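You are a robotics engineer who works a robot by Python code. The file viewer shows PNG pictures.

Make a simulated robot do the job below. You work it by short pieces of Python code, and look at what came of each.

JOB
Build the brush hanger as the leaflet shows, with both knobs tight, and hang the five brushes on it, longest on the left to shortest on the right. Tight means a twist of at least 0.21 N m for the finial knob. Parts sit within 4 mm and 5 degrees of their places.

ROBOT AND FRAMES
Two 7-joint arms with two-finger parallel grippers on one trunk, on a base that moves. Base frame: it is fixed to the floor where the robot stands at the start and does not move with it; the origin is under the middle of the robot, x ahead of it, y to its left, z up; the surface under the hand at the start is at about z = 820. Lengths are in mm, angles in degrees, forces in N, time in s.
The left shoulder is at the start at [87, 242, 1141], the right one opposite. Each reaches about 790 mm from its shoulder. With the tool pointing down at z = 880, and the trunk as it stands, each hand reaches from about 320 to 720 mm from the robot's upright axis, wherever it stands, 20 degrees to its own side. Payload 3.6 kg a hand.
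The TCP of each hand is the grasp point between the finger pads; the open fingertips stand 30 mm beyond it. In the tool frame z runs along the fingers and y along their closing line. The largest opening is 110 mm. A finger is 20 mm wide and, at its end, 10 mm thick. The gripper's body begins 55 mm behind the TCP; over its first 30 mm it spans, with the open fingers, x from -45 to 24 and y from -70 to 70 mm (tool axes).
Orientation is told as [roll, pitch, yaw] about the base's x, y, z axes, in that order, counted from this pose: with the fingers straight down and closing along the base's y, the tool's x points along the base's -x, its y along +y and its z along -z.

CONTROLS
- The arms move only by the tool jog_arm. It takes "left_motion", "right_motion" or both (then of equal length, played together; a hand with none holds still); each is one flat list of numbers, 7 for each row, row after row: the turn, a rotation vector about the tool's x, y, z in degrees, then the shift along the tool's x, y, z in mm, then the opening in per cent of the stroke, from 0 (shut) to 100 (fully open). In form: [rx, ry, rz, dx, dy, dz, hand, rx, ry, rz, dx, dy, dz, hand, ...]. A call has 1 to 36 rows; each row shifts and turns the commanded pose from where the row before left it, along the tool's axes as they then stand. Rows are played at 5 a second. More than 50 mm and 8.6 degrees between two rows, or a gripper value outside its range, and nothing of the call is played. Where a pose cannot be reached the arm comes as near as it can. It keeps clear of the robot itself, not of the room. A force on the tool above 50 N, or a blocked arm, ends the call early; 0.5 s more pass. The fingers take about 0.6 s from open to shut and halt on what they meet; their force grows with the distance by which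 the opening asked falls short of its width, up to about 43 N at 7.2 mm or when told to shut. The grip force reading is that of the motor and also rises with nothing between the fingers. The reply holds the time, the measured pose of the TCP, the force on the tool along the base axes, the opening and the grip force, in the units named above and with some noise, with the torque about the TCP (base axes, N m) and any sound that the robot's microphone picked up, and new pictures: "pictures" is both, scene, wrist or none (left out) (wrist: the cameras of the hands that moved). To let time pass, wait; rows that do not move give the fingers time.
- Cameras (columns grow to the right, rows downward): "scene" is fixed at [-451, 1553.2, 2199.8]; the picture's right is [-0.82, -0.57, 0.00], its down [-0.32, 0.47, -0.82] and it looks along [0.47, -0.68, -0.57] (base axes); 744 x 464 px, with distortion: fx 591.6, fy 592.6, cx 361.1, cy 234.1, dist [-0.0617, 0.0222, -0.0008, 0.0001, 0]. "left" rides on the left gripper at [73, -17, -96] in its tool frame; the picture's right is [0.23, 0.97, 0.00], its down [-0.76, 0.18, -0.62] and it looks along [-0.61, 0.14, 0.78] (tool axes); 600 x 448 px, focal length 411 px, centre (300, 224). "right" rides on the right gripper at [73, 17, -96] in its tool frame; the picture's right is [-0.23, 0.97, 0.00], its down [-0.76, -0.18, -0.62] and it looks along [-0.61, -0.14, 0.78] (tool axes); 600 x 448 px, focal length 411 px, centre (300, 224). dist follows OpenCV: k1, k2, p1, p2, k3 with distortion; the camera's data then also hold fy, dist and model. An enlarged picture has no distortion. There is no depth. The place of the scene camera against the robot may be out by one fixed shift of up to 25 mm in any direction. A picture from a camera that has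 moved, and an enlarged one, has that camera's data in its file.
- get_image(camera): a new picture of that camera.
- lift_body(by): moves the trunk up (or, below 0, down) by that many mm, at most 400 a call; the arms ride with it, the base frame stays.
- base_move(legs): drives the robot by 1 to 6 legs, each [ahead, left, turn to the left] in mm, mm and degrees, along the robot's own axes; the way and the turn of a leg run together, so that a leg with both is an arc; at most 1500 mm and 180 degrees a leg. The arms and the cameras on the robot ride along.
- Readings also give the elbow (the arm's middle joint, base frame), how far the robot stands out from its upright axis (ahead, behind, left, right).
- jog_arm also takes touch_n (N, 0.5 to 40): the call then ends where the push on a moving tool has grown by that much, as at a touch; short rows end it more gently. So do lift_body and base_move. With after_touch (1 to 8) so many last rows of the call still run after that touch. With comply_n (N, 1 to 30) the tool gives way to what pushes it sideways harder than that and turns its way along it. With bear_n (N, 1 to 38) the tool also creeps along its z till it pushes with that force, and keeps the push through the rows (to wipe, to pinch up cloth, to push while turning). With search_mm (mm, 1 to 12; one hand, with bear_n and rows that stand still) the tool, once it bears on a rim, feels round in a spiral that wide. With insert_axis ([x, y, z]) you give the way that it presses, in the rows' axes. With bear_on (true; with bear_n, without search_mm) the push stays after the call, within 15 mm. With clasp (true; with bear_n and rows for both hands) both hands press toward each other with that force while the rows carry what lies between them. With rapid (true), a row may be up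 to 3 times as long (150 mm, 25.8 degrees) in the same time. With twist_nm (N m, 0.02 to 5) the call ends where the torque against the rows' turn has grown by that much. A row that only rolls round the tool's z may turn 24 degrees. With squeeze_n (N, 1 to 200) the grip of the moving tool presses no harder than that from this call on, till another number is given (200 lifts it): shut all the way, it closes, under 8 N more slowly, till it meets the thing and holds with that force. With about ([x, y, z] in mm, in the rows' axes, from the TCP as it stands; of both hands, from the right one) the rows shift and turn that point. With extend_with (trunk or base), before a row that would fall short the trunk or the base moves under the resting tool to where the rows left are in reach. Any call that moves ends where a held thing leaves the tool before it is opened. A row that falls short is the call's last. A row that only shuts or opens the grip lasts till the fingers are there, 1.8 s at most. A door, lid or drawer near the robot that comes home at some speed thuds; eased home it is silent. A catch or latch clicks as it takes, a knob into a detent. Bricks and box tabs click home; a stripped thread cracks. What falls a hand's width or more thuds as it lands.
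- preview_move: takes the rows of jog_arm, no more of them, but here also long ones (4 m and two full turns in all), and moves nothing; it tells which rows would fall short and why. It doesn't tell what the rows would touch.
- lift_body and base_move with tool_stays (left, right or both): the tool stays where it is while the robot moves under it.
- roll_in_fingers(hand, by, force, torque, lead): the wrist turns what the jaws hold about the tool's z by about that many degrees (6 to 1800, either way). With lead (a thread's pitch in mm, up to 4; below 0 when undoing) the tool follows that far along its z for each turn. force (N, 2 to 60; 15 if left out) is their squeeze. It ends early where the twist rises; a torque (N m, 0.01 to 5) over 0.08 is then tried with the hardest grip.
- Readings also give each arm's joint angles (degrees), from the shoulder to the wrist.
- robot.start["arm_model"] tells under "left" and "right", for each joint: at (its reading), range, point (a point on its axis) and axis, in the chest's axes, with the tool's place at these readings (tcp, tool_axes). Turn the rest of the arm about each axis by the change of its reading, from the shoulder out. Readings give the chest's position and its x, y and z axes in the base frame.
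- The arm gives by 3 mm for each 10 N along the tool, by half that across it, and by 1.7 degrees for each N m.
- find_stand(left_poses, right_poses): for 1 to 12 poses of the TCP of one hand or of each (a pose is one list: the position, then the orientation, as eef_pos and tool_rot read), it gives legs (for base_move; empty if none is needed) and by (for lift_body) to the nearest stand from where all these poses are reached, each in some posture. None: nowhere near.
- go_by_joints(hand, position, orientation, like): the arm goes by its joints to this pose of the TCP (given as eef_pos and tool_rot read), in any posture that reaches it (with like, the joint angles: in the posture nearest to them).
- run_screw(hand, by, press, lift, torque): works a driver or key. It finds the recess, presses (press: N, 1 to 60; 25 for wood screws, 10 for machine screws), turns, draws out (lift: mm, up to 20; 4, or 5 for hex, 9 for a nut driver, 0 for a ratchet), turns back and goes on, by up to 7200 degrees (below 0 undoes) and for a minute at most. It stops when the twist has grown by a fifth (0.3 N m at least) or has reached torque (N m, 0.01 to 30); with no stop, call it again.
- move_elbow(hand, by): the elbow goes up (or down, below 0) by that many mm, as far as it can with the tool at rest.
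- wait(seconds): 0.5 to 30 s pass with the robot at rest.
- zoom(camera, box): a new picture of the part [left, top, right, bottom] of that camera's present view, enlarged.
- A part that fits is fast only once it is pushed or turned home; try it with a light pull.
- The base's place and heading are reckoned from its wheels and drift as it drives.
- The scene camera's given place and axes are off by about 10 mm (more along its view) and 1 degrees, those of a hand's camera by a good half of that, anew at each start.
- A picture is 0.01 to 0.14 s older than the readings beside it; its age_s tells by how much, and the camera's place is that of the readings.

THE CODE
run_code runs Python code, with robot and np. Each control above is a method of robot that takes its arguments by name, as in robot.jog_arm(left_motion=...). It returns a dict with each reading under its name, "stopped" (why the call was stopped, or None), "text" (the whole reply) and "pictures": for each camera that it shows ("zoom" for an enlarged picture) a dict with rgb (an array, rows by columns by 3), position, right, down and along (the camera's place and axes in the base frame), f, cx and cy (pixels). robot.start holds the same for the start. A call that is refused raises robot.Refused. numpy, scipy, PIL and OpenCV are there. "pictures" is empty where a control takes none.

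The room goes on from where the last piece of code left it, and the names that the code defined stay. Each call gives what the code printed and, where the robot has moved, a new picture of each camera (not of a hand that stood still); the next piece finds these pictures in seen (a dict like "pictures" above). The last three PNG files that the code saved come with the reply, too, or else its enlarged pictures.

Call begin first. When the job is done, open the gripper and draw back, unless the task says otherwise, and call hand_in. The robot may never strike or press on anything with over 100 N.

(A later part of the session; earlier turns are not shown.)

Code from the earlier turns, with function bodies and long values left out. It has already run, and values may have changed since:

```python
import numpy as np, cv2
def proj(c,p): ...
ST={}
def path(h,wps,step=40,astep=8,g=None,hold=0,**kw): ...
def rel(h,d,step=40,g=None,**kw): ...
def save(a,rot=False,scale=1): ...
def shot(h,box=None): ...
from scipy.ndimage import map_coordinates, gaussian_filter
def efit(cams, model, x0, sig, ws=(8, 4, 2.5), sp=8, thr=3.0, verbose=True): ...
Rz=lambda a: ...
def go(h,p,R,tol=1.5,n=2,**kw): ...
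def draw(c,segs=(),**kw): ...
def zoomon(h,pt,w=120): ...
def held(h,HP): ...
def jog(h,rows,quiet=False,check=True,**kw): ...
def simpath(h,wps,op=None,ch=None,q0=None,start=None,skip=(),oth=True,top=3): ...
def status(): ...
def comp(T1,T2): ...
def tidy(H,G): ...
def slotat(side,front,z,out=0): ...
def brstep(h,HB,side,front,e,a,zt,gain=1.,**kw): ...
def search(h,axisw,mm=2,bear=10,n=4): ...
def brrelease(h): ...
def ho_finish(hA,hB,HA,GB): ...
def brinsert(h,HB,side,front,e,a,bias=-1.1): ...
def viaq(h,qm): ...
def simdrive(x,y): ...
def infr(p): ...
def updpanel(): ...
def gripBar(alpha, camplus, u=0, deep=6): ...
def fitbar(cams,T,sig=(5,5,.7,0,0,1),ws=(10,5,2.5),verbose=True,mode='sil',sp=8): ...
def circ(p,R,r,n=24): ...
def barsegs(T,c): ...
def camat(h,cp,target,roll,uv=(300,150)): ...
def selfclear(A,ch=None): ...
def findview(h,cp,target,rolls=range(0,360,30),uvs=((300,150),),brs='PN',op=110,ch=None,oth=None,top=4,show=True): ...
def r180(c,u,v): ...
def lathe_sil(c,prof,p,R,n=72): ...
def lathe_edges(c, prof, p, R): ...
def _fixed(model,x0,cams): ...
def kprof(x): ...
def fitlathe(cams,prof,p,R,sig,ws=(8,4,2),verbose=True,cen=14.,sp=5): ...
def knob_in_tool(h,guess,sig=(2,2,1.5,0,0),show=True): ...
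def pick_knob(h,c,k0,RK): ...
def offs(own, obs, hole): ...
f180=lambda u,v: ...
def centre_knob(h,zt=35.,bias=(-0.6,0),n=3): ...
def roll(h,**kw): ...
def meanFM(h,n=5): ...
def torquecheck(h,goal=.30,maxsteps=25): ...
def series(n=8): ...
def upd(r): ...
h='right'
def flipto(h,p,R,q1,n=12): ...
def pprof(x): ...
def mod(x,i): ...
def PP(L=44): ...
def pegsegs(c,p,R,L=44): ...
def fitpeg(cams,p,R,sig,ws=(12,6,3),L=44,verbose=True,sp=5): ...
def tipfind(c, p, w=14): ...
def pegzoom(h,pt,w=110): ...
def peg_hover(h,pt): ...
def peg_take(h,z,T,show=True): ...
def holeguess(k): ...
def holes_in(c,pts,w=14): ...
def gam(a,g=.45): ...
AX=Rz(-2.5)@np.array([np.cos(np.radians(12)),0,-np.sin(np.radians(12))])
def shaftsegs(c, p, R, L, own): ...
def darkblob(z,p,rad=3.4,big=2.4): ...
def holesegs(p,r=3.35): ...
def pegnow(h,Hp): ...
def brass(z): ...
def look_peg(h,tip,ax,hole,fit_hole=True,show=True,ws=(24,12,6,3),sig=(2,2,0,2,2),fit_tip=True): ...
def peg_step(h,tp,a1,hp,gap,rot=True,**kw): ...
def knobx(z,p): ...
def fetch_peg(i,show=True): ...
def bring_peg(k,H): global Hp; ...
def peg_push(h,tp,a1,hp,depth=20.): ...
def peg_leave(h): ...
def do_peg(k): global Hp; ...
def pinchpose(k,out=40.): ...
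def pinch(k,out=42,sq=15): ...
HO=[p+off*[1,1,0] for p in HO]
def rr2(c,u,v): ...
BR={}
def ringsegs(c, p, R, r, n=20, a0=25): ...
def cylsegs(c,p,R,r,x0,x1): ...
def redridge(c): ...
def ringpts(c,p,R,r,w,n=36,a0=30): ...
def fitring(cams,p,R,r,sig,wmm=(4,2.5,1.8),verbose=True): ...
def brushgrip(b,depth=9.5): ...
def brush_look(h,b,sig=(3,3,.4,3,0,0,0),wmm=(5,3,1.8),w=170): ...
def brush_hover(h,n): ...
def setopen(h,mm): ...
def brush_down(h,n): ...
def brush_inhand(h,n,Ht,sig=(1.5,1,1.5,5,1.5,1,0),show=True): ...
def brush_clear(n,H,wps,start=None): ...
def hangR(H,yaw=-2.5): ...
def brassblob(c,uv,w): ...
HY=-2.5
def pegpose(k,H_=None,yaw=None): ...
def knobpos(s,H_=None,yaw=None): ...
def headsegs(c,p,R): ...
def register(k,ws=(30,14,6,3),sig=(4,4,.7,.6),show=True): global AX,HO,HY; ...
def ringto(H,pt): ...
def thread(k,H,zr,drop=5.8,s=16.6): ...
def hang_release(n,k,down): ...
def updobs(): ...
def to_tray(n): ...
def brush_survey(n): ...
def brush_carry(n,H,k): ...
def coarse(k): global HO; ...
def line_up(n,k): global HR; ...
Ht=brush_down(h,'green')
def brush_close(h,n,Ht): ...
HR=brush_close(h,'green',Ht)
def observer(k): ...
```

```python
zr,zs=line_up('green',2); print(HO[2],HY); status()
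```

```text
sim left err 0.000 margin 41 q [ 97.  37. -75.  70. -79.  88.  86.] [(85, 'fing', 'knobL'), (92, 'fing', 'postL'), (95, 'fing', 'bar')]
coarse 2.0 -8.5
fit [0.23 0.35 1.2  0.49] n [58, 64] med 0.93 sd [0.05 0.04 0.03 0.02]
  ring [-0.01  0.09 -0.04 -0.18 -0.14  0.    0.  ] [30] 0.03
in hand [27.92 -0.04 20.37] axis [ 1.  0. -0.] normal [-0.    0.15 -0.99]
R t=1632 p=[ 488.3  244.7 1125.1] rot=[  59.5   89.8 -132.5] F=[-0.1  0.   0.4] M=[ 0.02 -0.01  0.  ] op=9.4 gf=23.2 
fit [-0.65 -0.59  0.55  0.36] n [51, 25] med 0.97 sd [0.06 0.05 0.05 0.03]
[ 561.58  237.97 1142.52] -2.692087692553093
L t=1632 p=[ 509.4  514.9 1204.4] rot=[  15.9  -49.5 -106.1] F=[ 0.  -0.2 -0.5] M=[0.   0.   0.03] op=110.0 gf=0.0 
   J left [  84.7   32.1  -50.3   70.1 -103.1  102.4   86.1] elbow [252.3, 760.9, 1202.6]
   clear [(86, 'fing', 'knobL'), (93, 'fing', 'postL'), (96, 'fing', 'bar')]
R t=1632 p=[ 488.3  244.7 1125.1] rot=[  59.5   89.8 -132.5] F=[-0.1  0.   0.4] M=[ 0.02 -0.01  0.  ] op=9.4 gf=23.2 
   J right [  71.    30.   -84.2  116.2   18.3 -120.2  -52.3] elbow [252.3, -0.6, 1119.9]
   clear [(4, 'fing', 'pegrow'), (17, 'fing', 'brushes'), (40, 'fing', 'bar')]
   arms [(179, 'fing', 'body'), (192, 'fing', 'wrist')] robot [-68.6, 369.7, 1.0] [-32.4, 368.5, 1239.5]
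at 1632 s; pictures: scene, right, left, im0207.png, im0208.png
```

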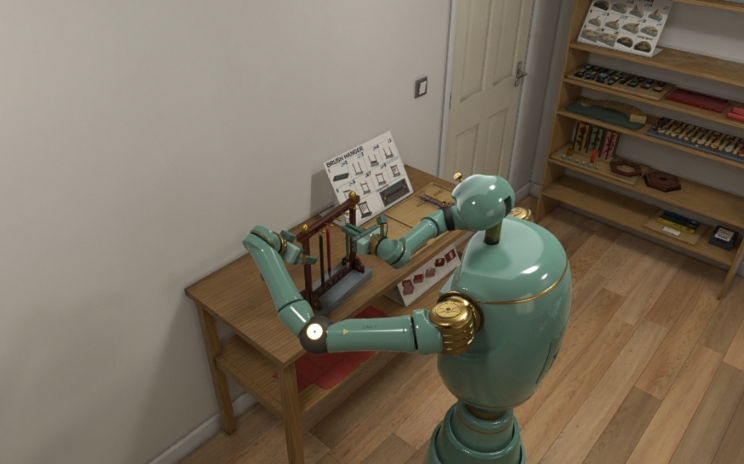

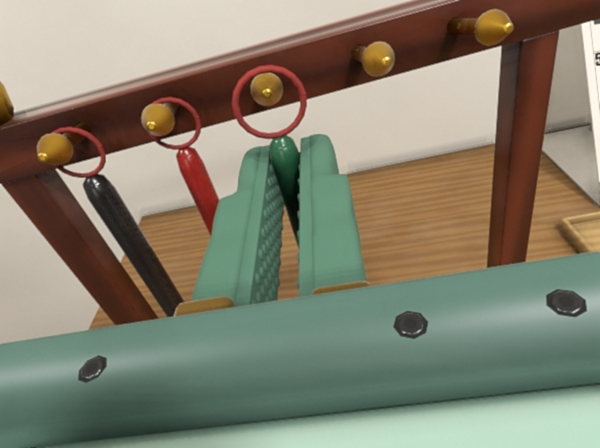

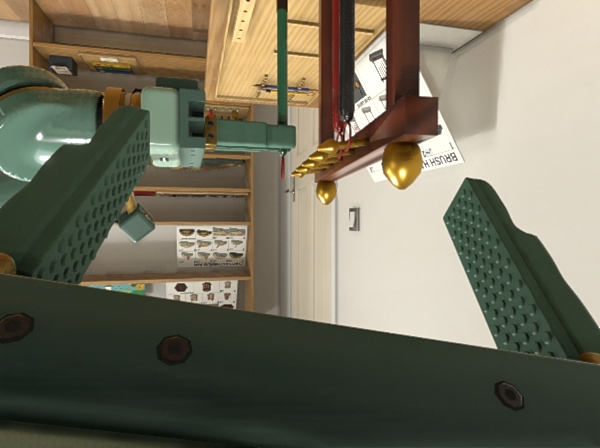

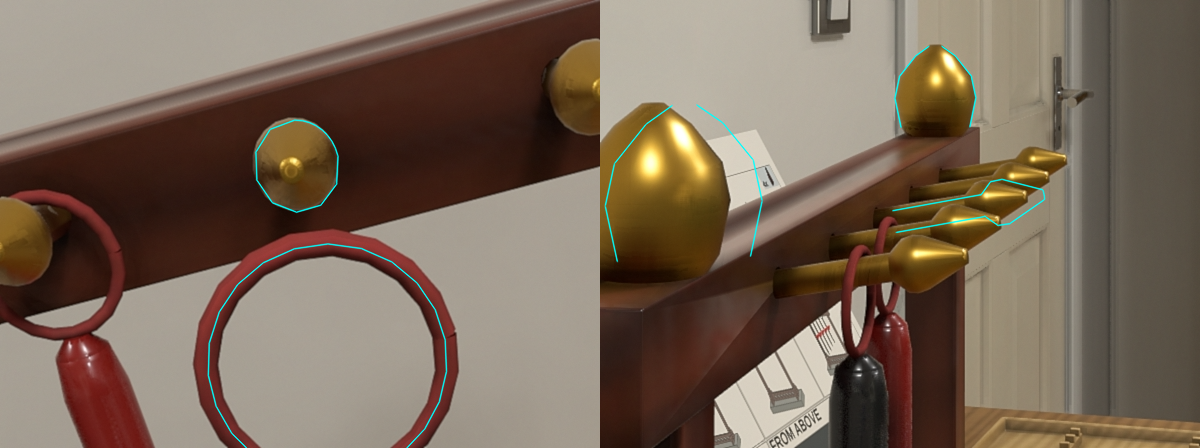

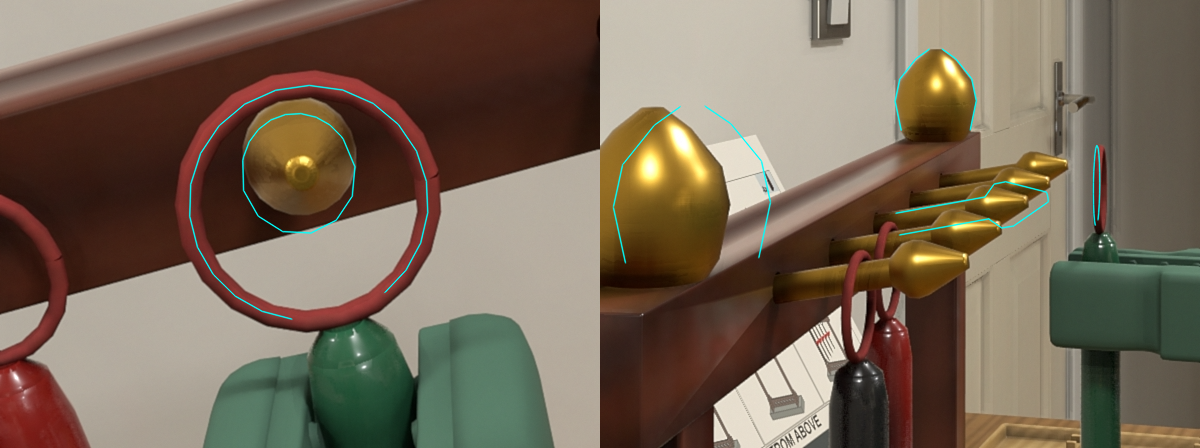

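```python
def coarse_yaw():
    global HO,HY,AX
    zs=zoomon('left',HO[2]+[-8,40,8],190)[1]; M=brass(zs).astype(np.float32)
    def disc(p,r,n=9): return np.array([p+[a,0,b] for a in np.linspace(-r,r,n) for b in np.linspace(-r,r,n) if a*a+b*b<=r*r+1])
    f=lambda Q:map_coordinates(M,proj(zs,Q)[:,::-1].T,order=1,mode='nearest').mean()
    ds=[]
    for s in(-1,1):
        In=disc(knobpos(s)+[0,0,15],12); Out=np.array([knobpos(s)+[a,0,b] for a in(-16,-14.5,14.5,16) for b in(10,12,14,16,18)])
        g=np.arange(-14,14.1,.25); sc=np.array([f(In+[d,0,0])-f(Out+[d,0,0]) for d in g]); ds.append(g[sc>sc.max()-.02].mean()); print(s,knobpos(s),ds[-1],sc.max())
    a,b=knobpos(-1),knobpos(1); a2,b2=a+[ds[0],0,0],b+[ds[1],0,0]
    ang=lambda v:np.degrees(np.arctan2(v[1],v[0])); dy=(ang(b2-a2)-ang(b-a)+180)%360-180; m,m2=(a+b)/2,(a2+b2)/2
    HO=[m2+Rz(dy)@(p-m) for p in HO]; HY+=dy; AX=Rz(HY)@np.array([np.cos(np.radians(11)),0,-np.sin(np.radians(11))]); print('HY',HY)
coarse_yaw(); HO=[p+[0,0,1141.0-HO[2][2]] for p in HO]
zr,zs=register(2,ws=(12,6,3),sig=(2,2,.7,.3)); print(HO[2],HY)
```

```text
-1 [ 566.54  112.6  1151.72] -0.11363636363636363 0.93444604
1 [ 578.29  362.32 1151.72] 7.375 0.9591837
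HY -4.403544801432252
fit [ 0.33 -1.31  0.69 -0.09] n [102, 15] med 0.32 sd [0.04 0.05 0.04 0.02]
[ 565.56  236.98 1141.69] -4.489139595529792
at 1632 s; pictures: im0209.png
```

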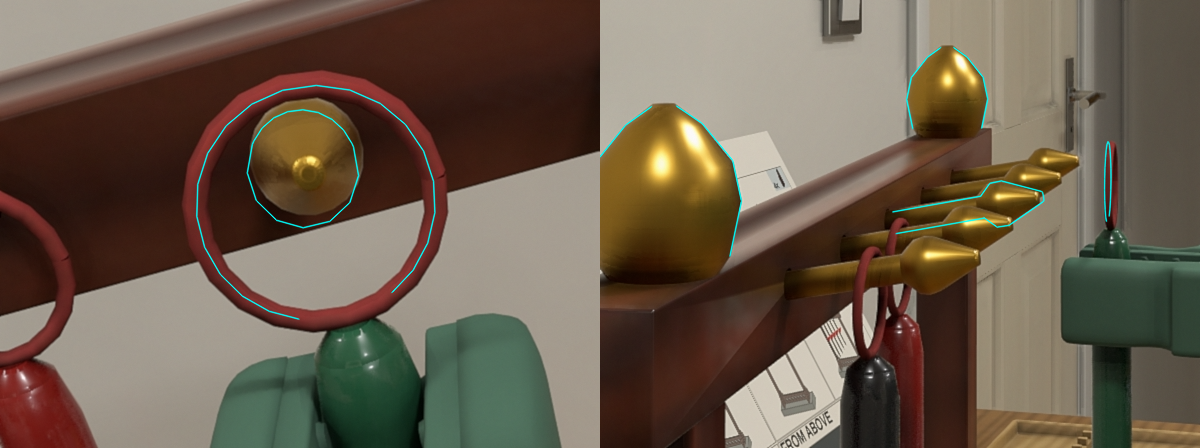

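```python
r=thread(2,HR,zr,s=15.5)
```

```text
R t=1636 p=[ 530.3  246.  1112.4] rot=[  39.6   89.6 -153.8] F=[-1.3  0.4 -0.6] M=[-0.05 -0.02  0.  ] op=9.4 gf=23.7 
ring from hole [-15.24   2.16  -0.48]
at 1636 s; pictures: scene, right, im0210.png
```

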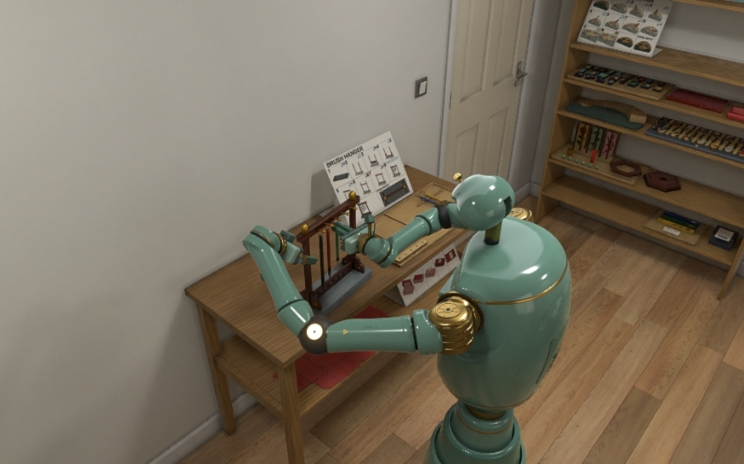

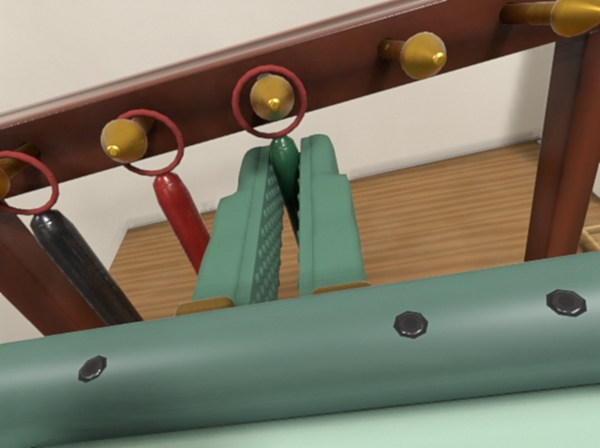

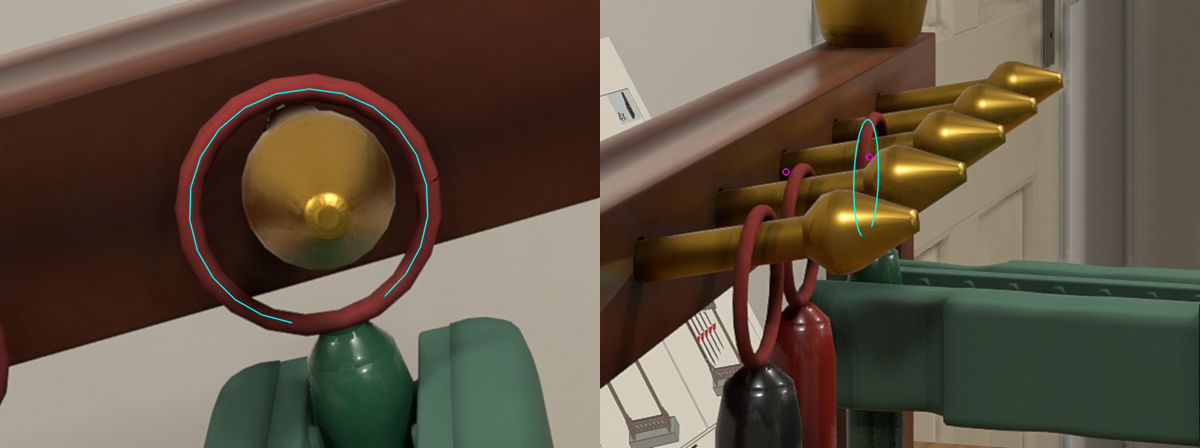

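```python
def ringoff(k,H):
    zr=zoomon(h,held(h,H)[0],170)[1]; T=comp((zr['tp'],zr['tR']),H); p,R=pegpose(k); p=p+AX*1.3
    m=lambda x,i:headsegs(zr,p+Rz(HY)@np.array([0,x[0],x[1]]),R)
    x=efit([zr],_fixed(m,np.zeros(2),[zr]),np.zeros(2),(3,3),(24,12,5),sp=4)
    save(draw(zr,m(x,0)+ringsegs(zr,*T,10.4),scale=1)); d=Rz(-HY)@(T[0]-HO[k])-[1.3,x[0],x[1]]; print('ring from hole',d); return d
d=ringoff(2,HR)
```

```text
fit [0.71 0.3 ] n [106] med 2.28 sd [0.01 0.02]
ring from hole [-16.54   1.45  -0.78]
at 1636 s; pictures: im0211.png
```

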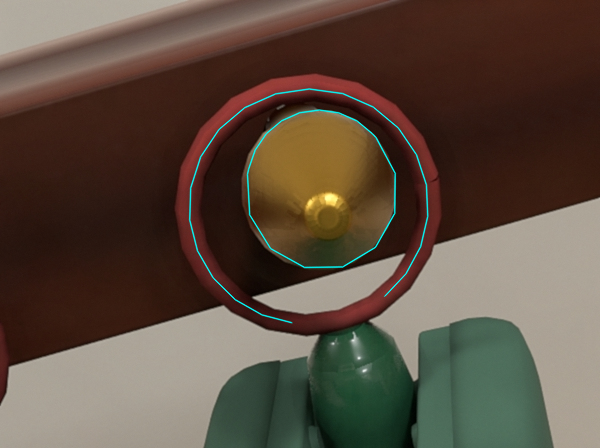

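```python
rel(h,[1.5,-1.4,0],step=.7,touch_n=1.5,hold=2)
d=ringoff(2,HR)
hang_release('green',2,3.0+d[2]); BR['green']['done']=True
status()
```

```text
R t=1638 p=[ 532.   243.5 1114.2] rot=[  39.6   89.6 -153.8] F=[-0.3  0.6  0.1] M=[ 0.02  0.   -0.04] op=9.4 gf=23.2 
fit [ 0.36 -0.05] n [99] med 1.97 sd [0.02 0.02]
ring from hole [-14.86  -0.21  -0.09]
R t=1639 p=[ 530.8  243.6 1111.1] rot=[  44.4   89.8 -149.1] F=[-0.8  0.2  0. ] M=[ 0.01  0.04 -0.02] op=9.4 gf=23.6 
R t=1644 p=[ 472.2  256.7 1109.2] rot=[  38.9   89.6 -154.4] F=[ 0.8 -0.1 -0.6] M=[ 0.02 -0.02  0.  ] op=21.3 gf=0.0 
L t=1644 p=[ 509.5  514.8 1204.4] rot=[  15.9  -49.5 -106.1] F=[ 0.2 -0.4  0.1] M=[-0.01  0.    0.02] op=110.0 gf=0.0 
   J left [  84.6   32.1  -50.3   70.  -103.1  102.3   86. ] elbow [251.1, 761.5, 1198.6]
   clear [(86, 'fing', 'knobL'), (93, 'fing', 'postL'), (96, 'fing', 'bar')]
R t=1644 p=[ 472.2  256.7 1109.2] rot=[  38.9   89.6 -154.4] F=[ 0.8 -0.1 -0.6] M=[ 0.02 -0.02  0.  ] op=21.3 gf=0.0 
   J right [  67.4   27.   -84.1  115.9   17.9 -126.2  -49.8] elbow [250.1, 15.9, 1103.7]
   clear [(24, 'fing', 'pegrow'), (32, 'fing', 'brushes'), (56, 'fing', 'bar')]
   arms [(172, 'fing', 'body'), (189, 'fing', 'wrist')] robot [-68.6, 369.7, 1.0] [-34.4, 367.4, 1239.9]
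at 1644 s; pictures: scene, right, im0212.png, im0213.png
```

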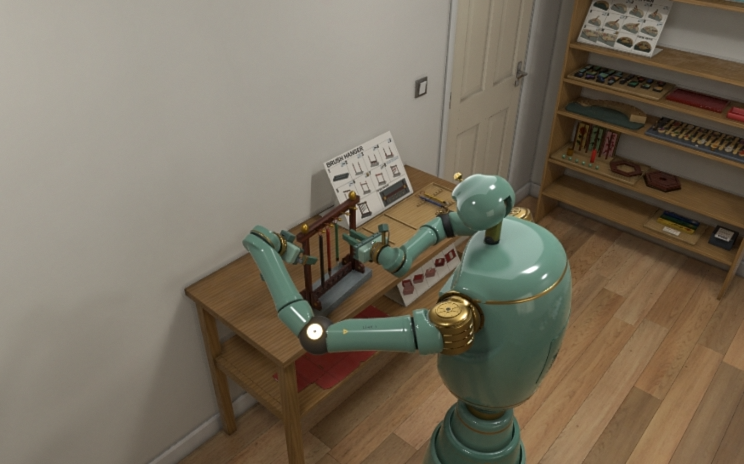

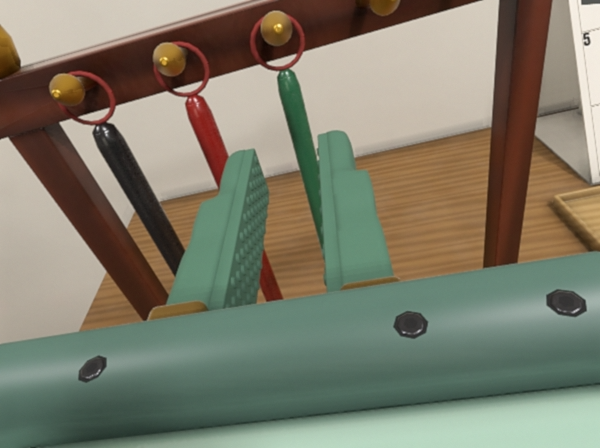

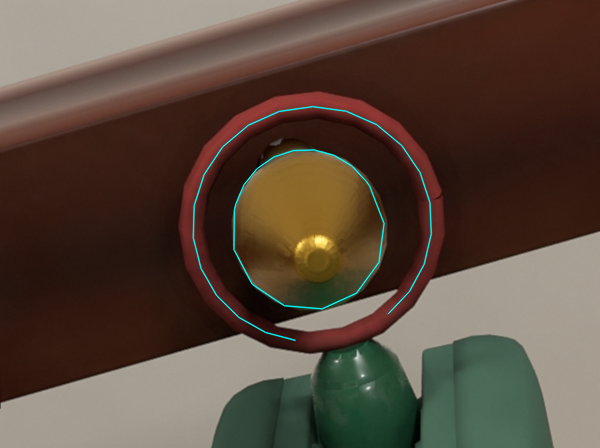

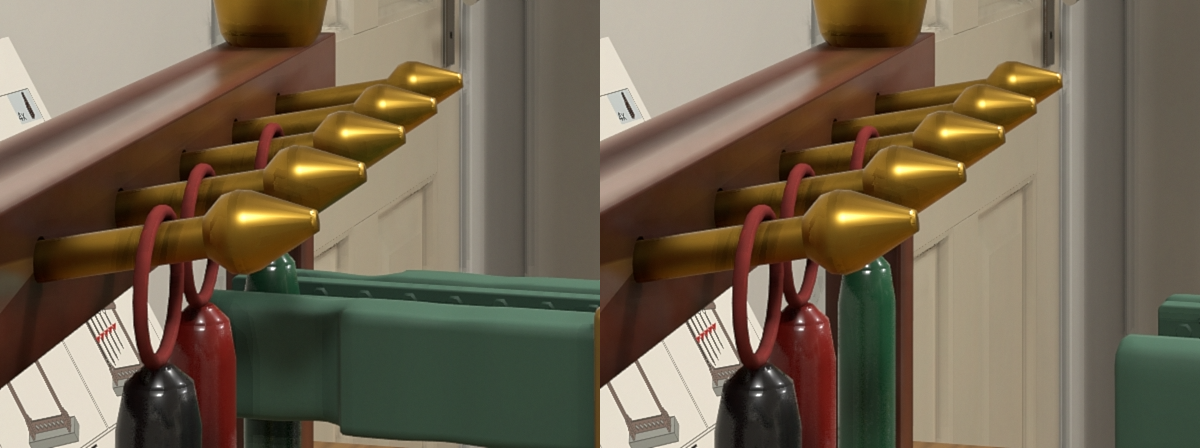

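```python
to_tray('blue')
try:
    brush_survey('blue')
except AssertionError as e:
    print('survey weak')
status()
```

```text
sim left err 0.000 margin 42 q [ 79.  90. -65. 102. -73.  98.  64.] [(106, 'fing', 'knobL'), (112, 'fing', 'postL'), (124, 'fing', 'bar')]
sim right err 0.000 margin 8 q [  84.   52.  -76.  127.   87. -110.  -67.] [(47, 'fing', 'pegrow'), (63, 'fing', 'brushes'), (84, 'cam', 'pegrow')]
drive [-87.7, 365.4, 0.9] None t 1649.3
simdrive [(98, 'right', 'cam', 'pegrow'), (108, 'right', 'fing', 'brushes'), (118, 'right', 'cam', 'knobR')]
drive [-80.5, -226.7, 1.3] None t 1653.4
simdrive [(76, 'left', 'fing', 'pegrow'), (85, 'left', 'body', 'pegrow'), (94, 'left', 'fing', 'brushes')]
drive [-4.0, -226.2, 1.0] None t 1654.9
sim right err 0.000 margin 24 q [  79.   35.  -75.   66.  110. -109. -105.] [(112, 'cam', 'leaflet'), (117, 'fing', 'table'), (135, 'fing', 'leaflet')]
drift (np.float32(0.09142006), np.float64(3.0), np.float64(-1.0))
L t=1658 p=[ 372.1  162.8 1150.6] rot=[  14.2  -46.  -102.4] F=[ 0.6 -0.4 -0.8] M=[ 0.03  0.   -0.01] op=110.0 gf=0.0 
   J left [ 50.2  90.6 -37.4 103.1 -72.2  97.   64.7] elbow [68.6, 329.5, 1244.5]
   clear [(76, 'fing', 'pegrow'), (86, 'body', 'pegrow'), (94, 'fing', 'brushes')]
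R t=1658 p=[ 583.8 -490.   965.8] rot=[ -0.3  -0.1 171.3] F=[ 0.5  0.6 -0.4] M=[0.02 0.05 0.01] op=60.1 gf=0.0 
   J right [  74.4   33.8  -65.7   67.   107.1 -114.5 -103.7] elbow [318.3, -607.7, 1148.3]
   clear [(112, 'cam', 'leaflet'), (116, 'fing', 'table'), (134, 'fing', 'leaflet')]
   arms [(363, 'upper', 'upper'), (579, 'upper', 'fore')] robot [-4.2, -226.2, 1.0] [33.4, -222.5, 1240.7]
at 1658 s; pictures: scene, right, left, im0214.png
```

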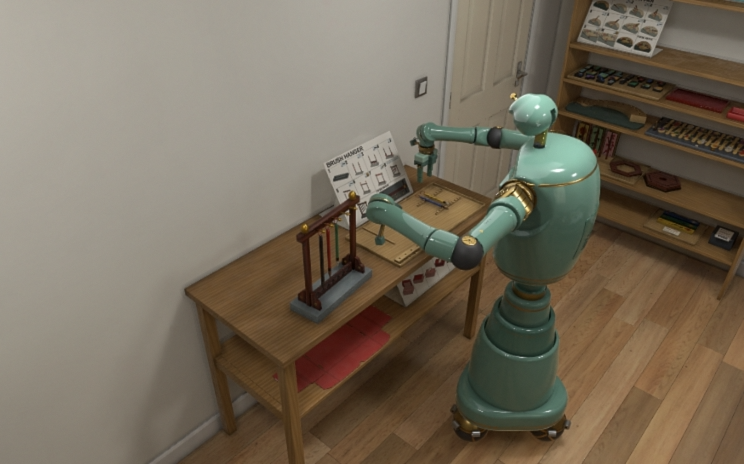

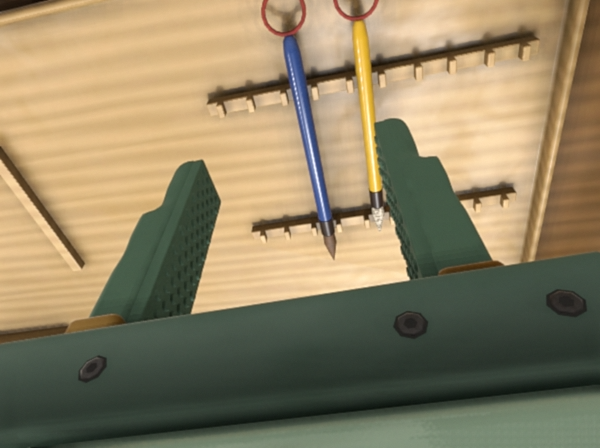

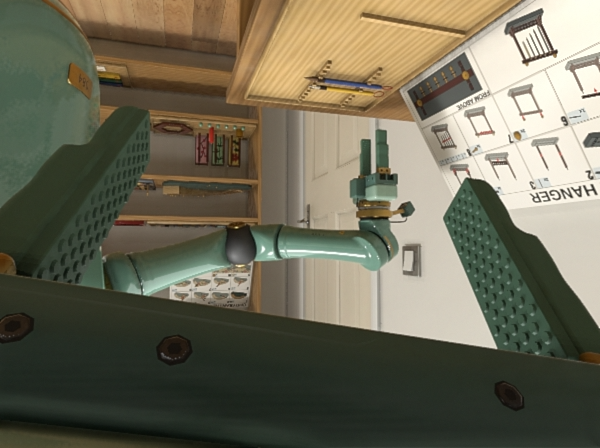

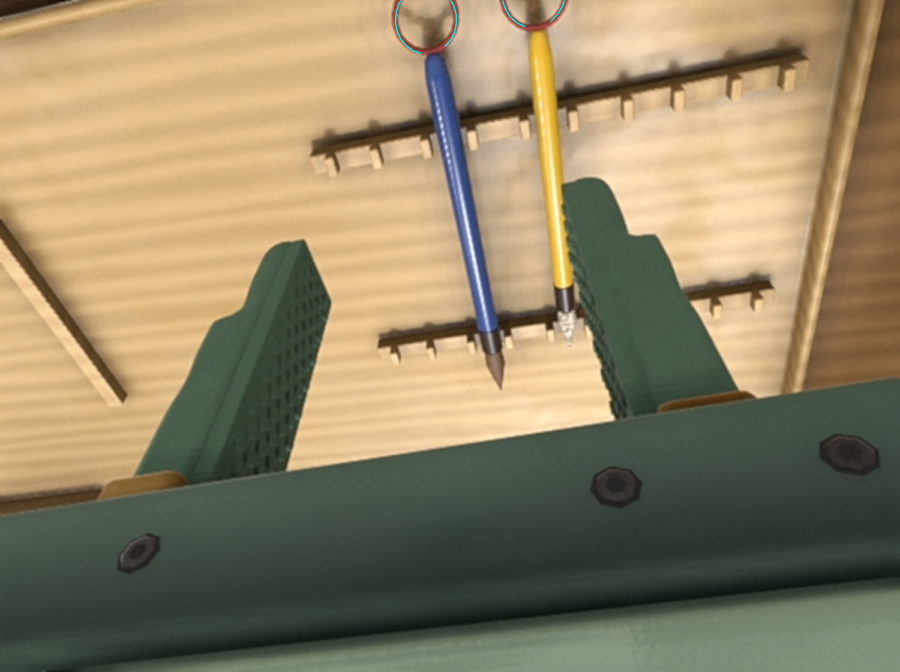

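```python
def brush_yaw(n):
    c=shot(h); b=BR[n]
    m=lambda x,i:cylsegs(c,b['p']+[0,x[0],0],Rz(x[1])@b['R'],b['rad']*.97,-75,-22)+cylsegs(c,b['p']+[0,x[0],0],Rz(x[1])@b['R'],b['rad']*.9,-b['L']+42,-90)
    im=c['rgb'].astype(float); col={'blue':im[...,2]-im[...,0]+30,'yellow':(im[...,0]+im[...,1])/2-im[...,2]*2}[n]; col=np.clip(col,0,None if n=='yellow' else 40)
    s=np.arange(-b['L']+42,-18,2.); best=(-1e9,)
    f=lambda Q:map_coordinates(col,proj(c,Q)[:,::-1].T,order=1,mode='nearest').mean()
    for dy in np.arange(-3,3.01,.25):
        for a in np.arange(-4,4.01,.2):
            R=Rz(a)@b['R']; P=b['p']+[0,dy,0]+np.outer(s,R[:,0]); e=np.cross([0,0,1],R[:,0])
            sc=sum(sg*(f(P+e*w)+f(P-e*w)) for w,sg in((b['rad']-1.2,1),(b['rad']+1.2,-1)))
            if sc>best[0]: best=(sc,dy,a)
    print(best); save(draw(c,m(best[1:],0),scale=1.5)); return best
bb=brush_yaw('blue')
```

```text
(np.float64(75.0749067553068), np.float64(0.0), np.float64(-1.799999999999998))
at 1658 s; pictures: im0215.png
```

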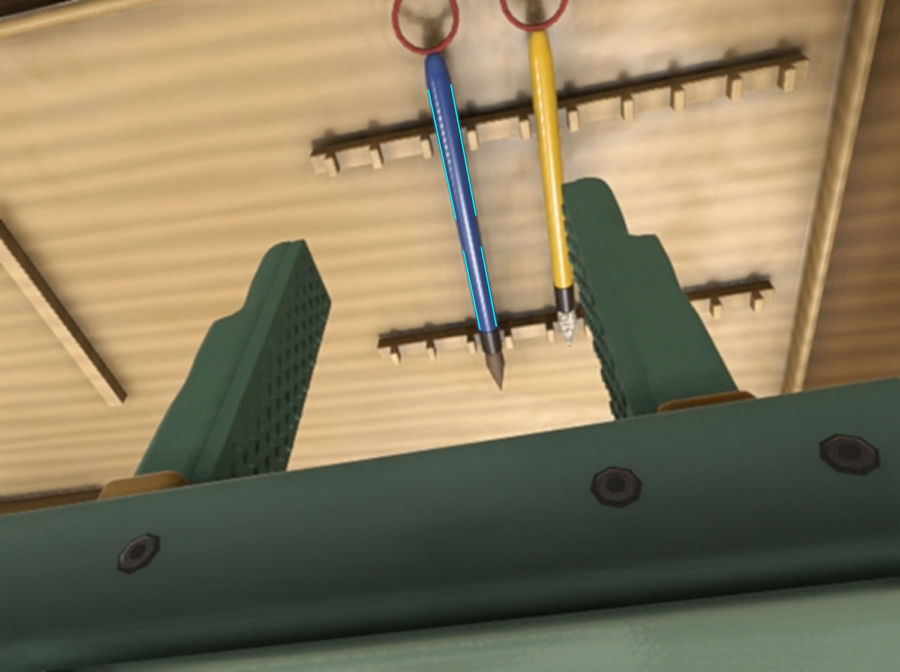

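```python
for n in('blue','yellow'): BR[n]['R']=Rz(bb[2])@BR[n]['R']
z=brush_hover(h,'blue')
```

```text
sim right err 0.000 margin 50 q [  65.   27.  -64.   52.   92.  -98. -117.] [(60, 'cam', 'leaflet'), (82, 'body', 'table'), (87, 'fing', 'leaflet')]
  ring [ 0.19 -0.16 -0.    0.33  0.    0.    0.  ] [29] 0.04
at 1659 s; pictures: scene, right, im0216.png
```

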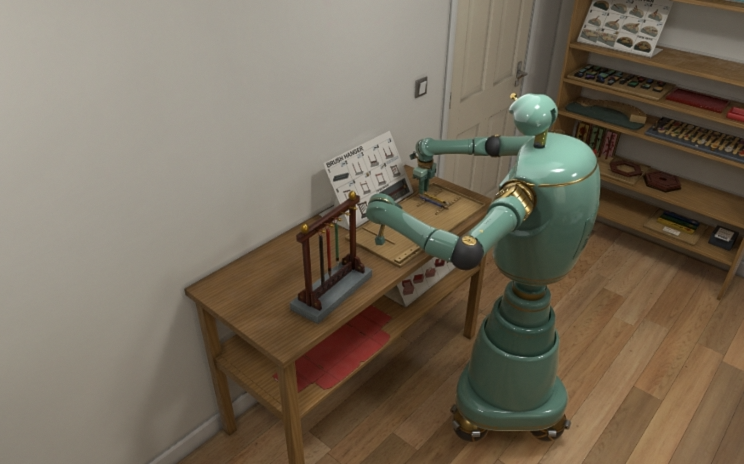

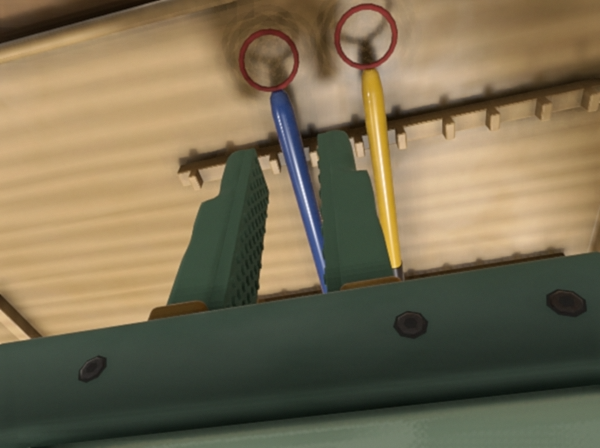

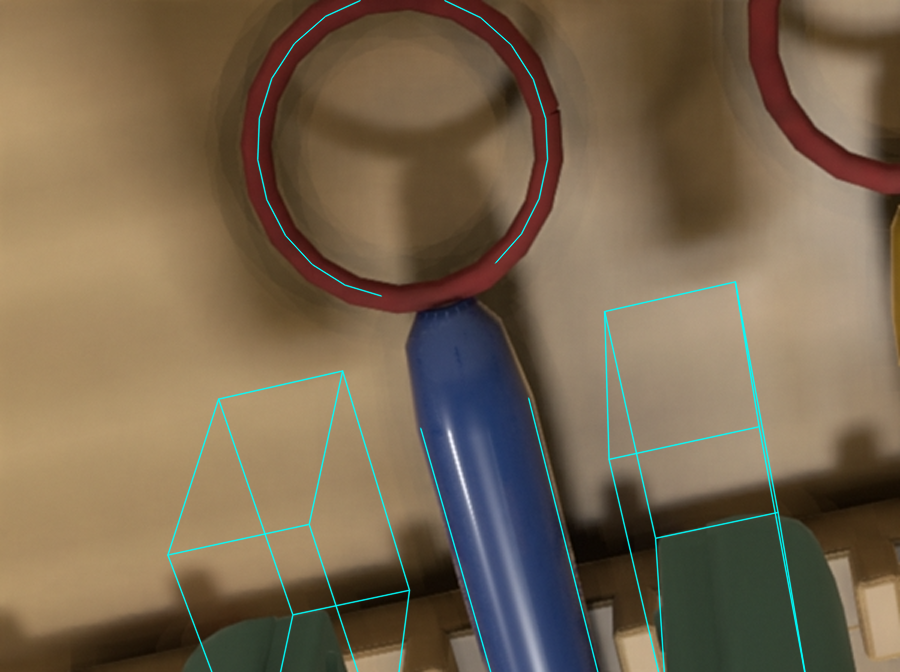

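```python
Ht=brush_down(h,'blue')
assert abs(Ht[0][1])<1 and abs(Ht[0][2]-20)<2.5
HR=brush_close(h,'blue',Ht); print(HR)
```

```text
ring [-0.01 -0.04 -0.01  0.14  0.    0.    0.  ] [30] 0.03
  ring [ 0.4   0.12  0.14 -0.43  0.    0.    0.  ] [28] 0.03
to go [ -2.19  -0.57 -24.04]
R t=1663 p=[ 588.6 -489.2  859.3] rot=[  0.2  -0.1 169.6] F=[ 0.4 -0.4  1.3] M=[ 0.01  0.02 -0.05] op=21.2 gf=0.0 
  ring [-1.3  -0.52  0.05  0.15  0.    0.    0.  ] [27] 0.04
ring in tool [27.12  1.63 21.58]
  ring [ 1.53  0.31  0.35 -0.1   0.    0.    0.  ] [24] 0.04
ring in tool [26.67  0.24 21.36]
R t=1666 p=[ 589.7 -492.2  860.9] rot=[  0.2  -0.2 169.6] F=[-0.2 -0.1  1.3] M=[ 0.01  0.06 -0.02] op=8.4 gf=16.1 
R t=1667 p=[ 589.  -491.8  877.8] rot=[  0.2  -0.1 169.7] F=[0.2 0.1 0.1] M=[ 0.03 -0.06 -0.01] op=8.4 gf=17.0 
R t=1669 p=[ 589.2 -493.5  958.6] rot=[  0.2  -0.1 169.6] F=[-0.7 -0.1  0.1] M=[-0.04  0.    0.02] op=8.0 gf=31.9 
  ring [-0.13 -0.16 -0.4  -0.25 -0.2   0.    0.  ] [36] 0.03
in hand [26.54  0.1  21.78] axis [ 1.    0.01 -0.  ] normal [-0.    0.16 -0.99]
(array([26.54,  0.1 , 21.78]), array([[ 1.  ,  0.01, -0.  ],
       [ 0.01, -0.99,  0.16],
       [-0.  , -0.16, -0.99]]))
at 1669 s; pictures: scene, right, im0217.png, im0218.png
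```

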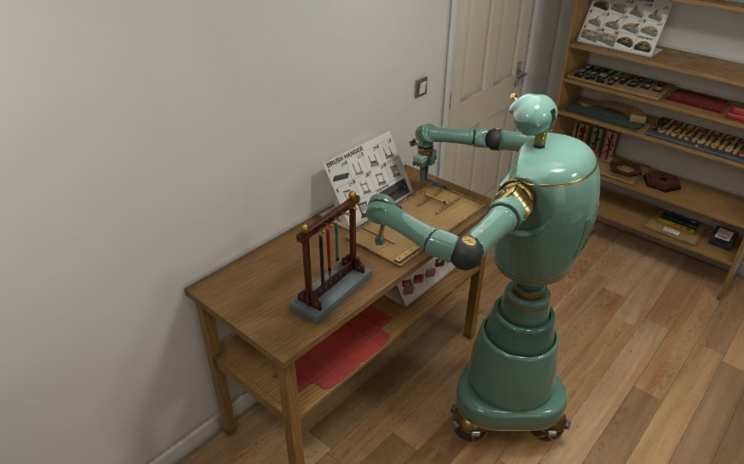

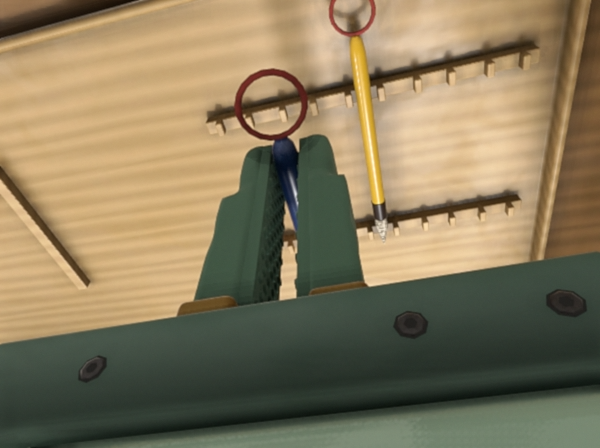

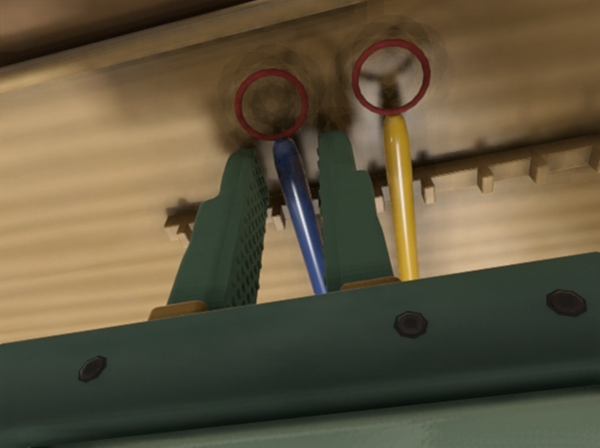

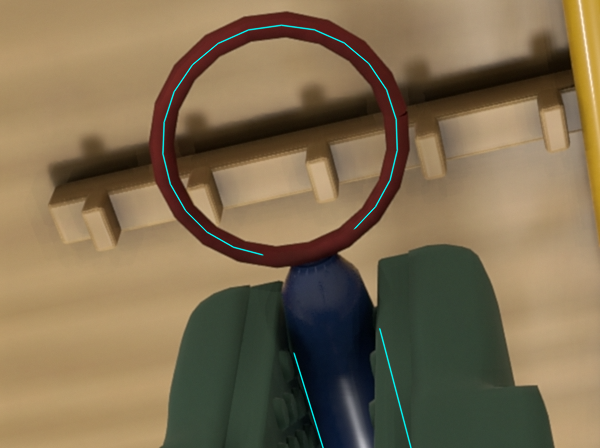

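```python
brush_carry('blue',HR,1)
observer(1); coarse(1); coarse_yaw(); coarse(1); zr,zs=register(1,ws=(12,6,3),sig=(3,3,.7,.4)); print(HO[1],HY); status()
```

```text
drive [-90.6, -226.0, 1.0] None t 1671.7
sim right err 0.000 margin 11 q [  52.   29.  -70.  128.    7. -123.  -67.] [(169, 'fing', 'table'), (213, 'upper', 'table'), (221, 'fore', 'table')]
brush clear [(146, 'table'), (188, 'pegs'), (229, 'leaflet')]
simdrive [(84, 'right', 'fing', 'pegrow'), (101, 'right', 'fing', 'brushes'), (112, 'right', 'fing', 'knobR')]
drive [-96.0, 309.8, 0.3] None t 1678.8
simdrive [(66, 'right', 'fing', 'pegrow'), (83, 'right', 'fing', 'brushes'), (99, 'right', 'fing', 'knobR')]
drive [-73.9, 317.3, 0.2] None t 1680.1
sim left err 0.000 margin 42 q [ 96.  42. -74.  69. -78.  92.  81.] [(76, 'fing', 'knobL'), (85, 'fing', 'postL'), (97, 'fing', 'bar')]
coarse 1.5 0.0
-1 [ 568.09  111.52 1150.89] -2.0 0.948332
1 [ 587.66  360.75 1150.89] -0.75 0.9572247
HY -4.77462554097545
coarse 0.5 -0.5
fit [-0.37  0.41 -0.65  0.03] n [97, 54] med 0.45 sd [0.04 0.04 0.03 0.01]
[ 562.29  194.99 1141.19] -4.740933395189495
L t=1683 p=[ 506.1  505.4 1206. ] rot=[  16.8  -50.6 -106.7] F=[0.6 0.1 0.3] M=[ 0.01  0.   -0.02] op=110.0 gf=0.1 
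   J left [  82.9   37.3  -47.8   70.6 -102.2  105.5   81.7] elbow [247.3, 735.7, 1198.2]
   clear [(78, 'fing', 'knobL'), (86, 'fing', 'postL'), (98, 'fing', 'bar')]
R t=1683 p=[ 424.7  187.9 1126.3] rot=[  44.5   89.7 -147.9] F=[ 0.  -0.4 -0.3] M=[-0.03 -0.02 -0.02] op=8.0 gf=31.5 
   J right [  64.3   31.7  -82.2  128.9   20.3 -133.8  -50.1] elbow [230.4, -59.5, 1094.2]
   clear [(64, 'fing', 'pegrow'), (82, 'fing', 'brushes'), (98, 'fing', 'knobR')]
   arms [(236, 'fing', 'body'), (258, 'fing', 'wrist')] robot [-74.1, 317.2, 0.2] [-33.5, 320.0, 1239.1]
at 1683 s; pictures: scene, right, left, im0219.png
```

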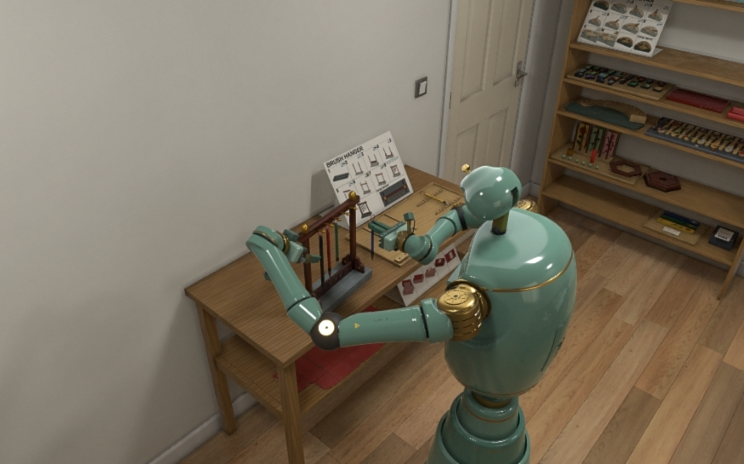

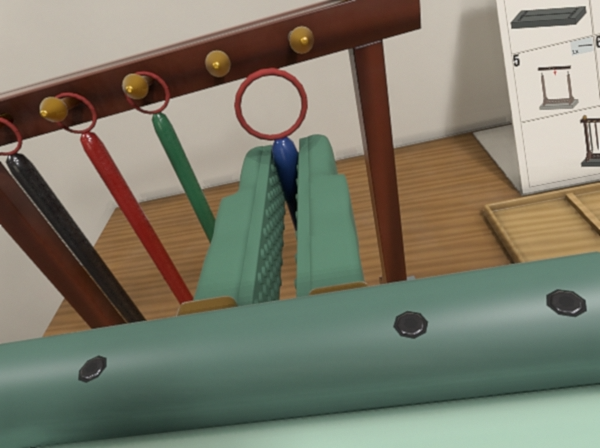

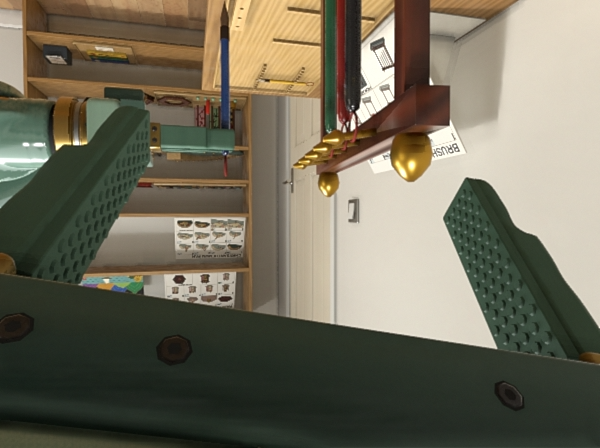

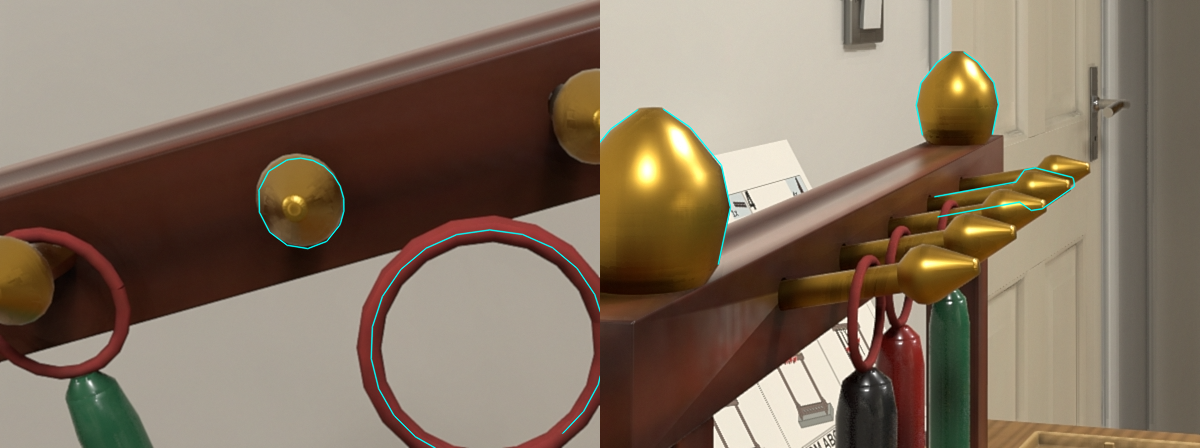

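```python
k=1
HR=brush_inhand(h,'blue',HR,show=False)
p,R=ringto(HR,HO[k]-AX*(41.4+14)); simpath(h,[(p,R)],op=8); go(h,p,R,step=8,touch_n=2.5)
zr,zs=register(k,ws=(12,6,3),sig=(2,2,.7,.3)); print(HO[k],HY)
```

```text
ring [ 0.01  0.08 -0.05 -0.09 -0.16  0.    0.  ] [30] 0.03
in hand [26.55  0.01 21.82] axis [ 1.    0.01 -0.01] normal [-0.01  0.16 -0.99]
sim right err 0.000 margin 20 q [  52.   21.  -63.  114.   -0. -109.  -76.] [(6, 'fing', 'pegrow'), (21, 'fing', 'brushes'), (44, 'fing', 'bar')]
R t=1686 p=[ 486.3  205.2 1124.2] rot=[  47.    89.7 -146.6] F=[ 0.2 -0.3 -1.3] M=[-0.01  0.04  0.02] op=8.0 gf=31.3 
fit [ 0.1  -0.52 -0.35 -0.03] n [98, 41] med 0.31 sd [0.03 0.04 0.03 0.01]
[ 562.4   194.47 1140.84] -4.771974582674163
at 1686 s; pictures: scene, right, im0220.png
```

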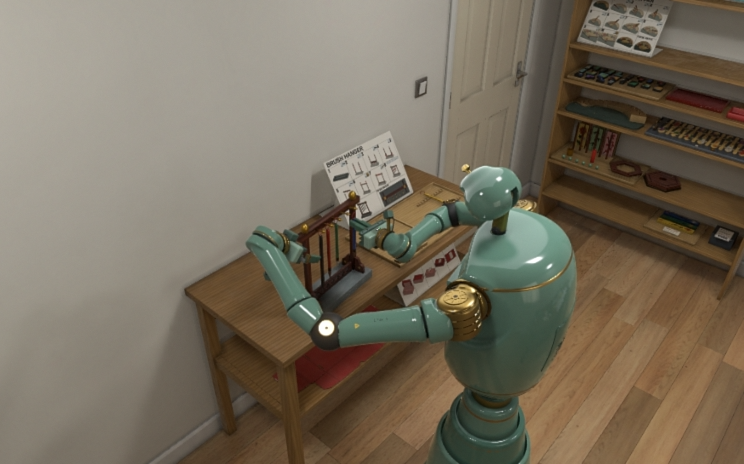

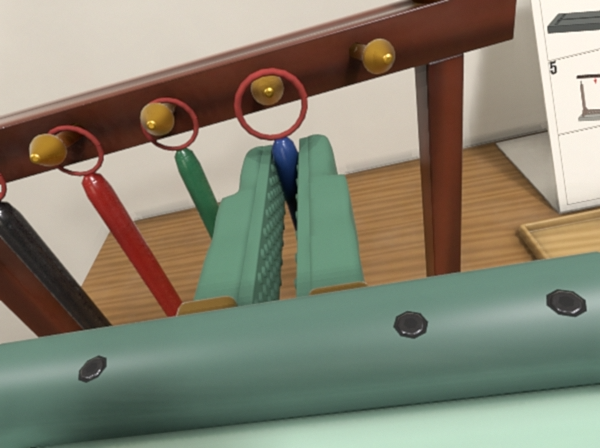

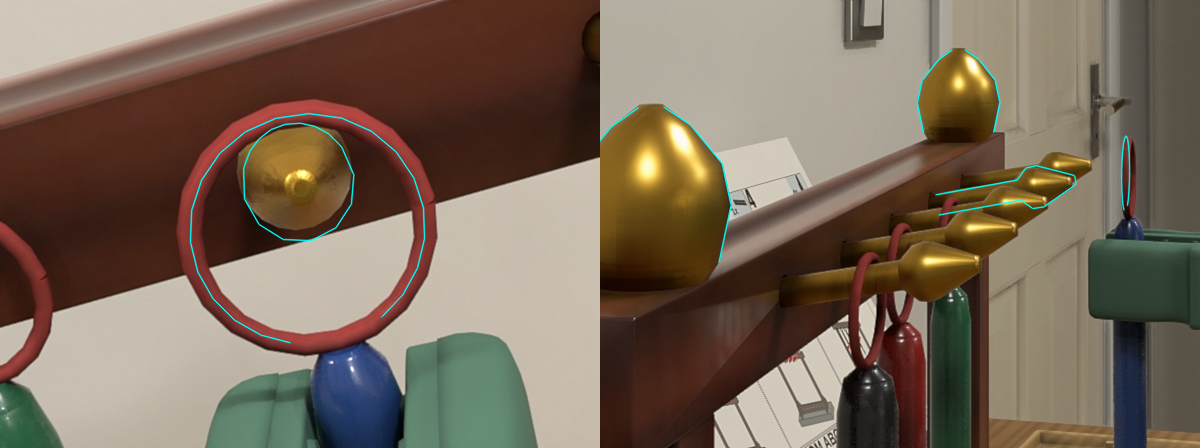

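```python
r=thread(1,HR,zr,s=14.5); d=ringoff(1,HR)
```

```text
R t=1690 p=[ 526.3  199.6 1114.1] rot=[  41.7   89.7 -152.5] F=[-0.5 -0.1 -0.4] M=[ 0.01 -0.02  0.01] op=8.0 gf=31.5 
ring from hole [-15.17  -1.78   0.43]
fit [-0.51  0.51] n [106] med 2.20 sd [0.02 0.02]
ring from hole [-16.47  -1.26  -0.07]
at 1690 s; pictures: scene, right, im0221.png, im0222.png
```

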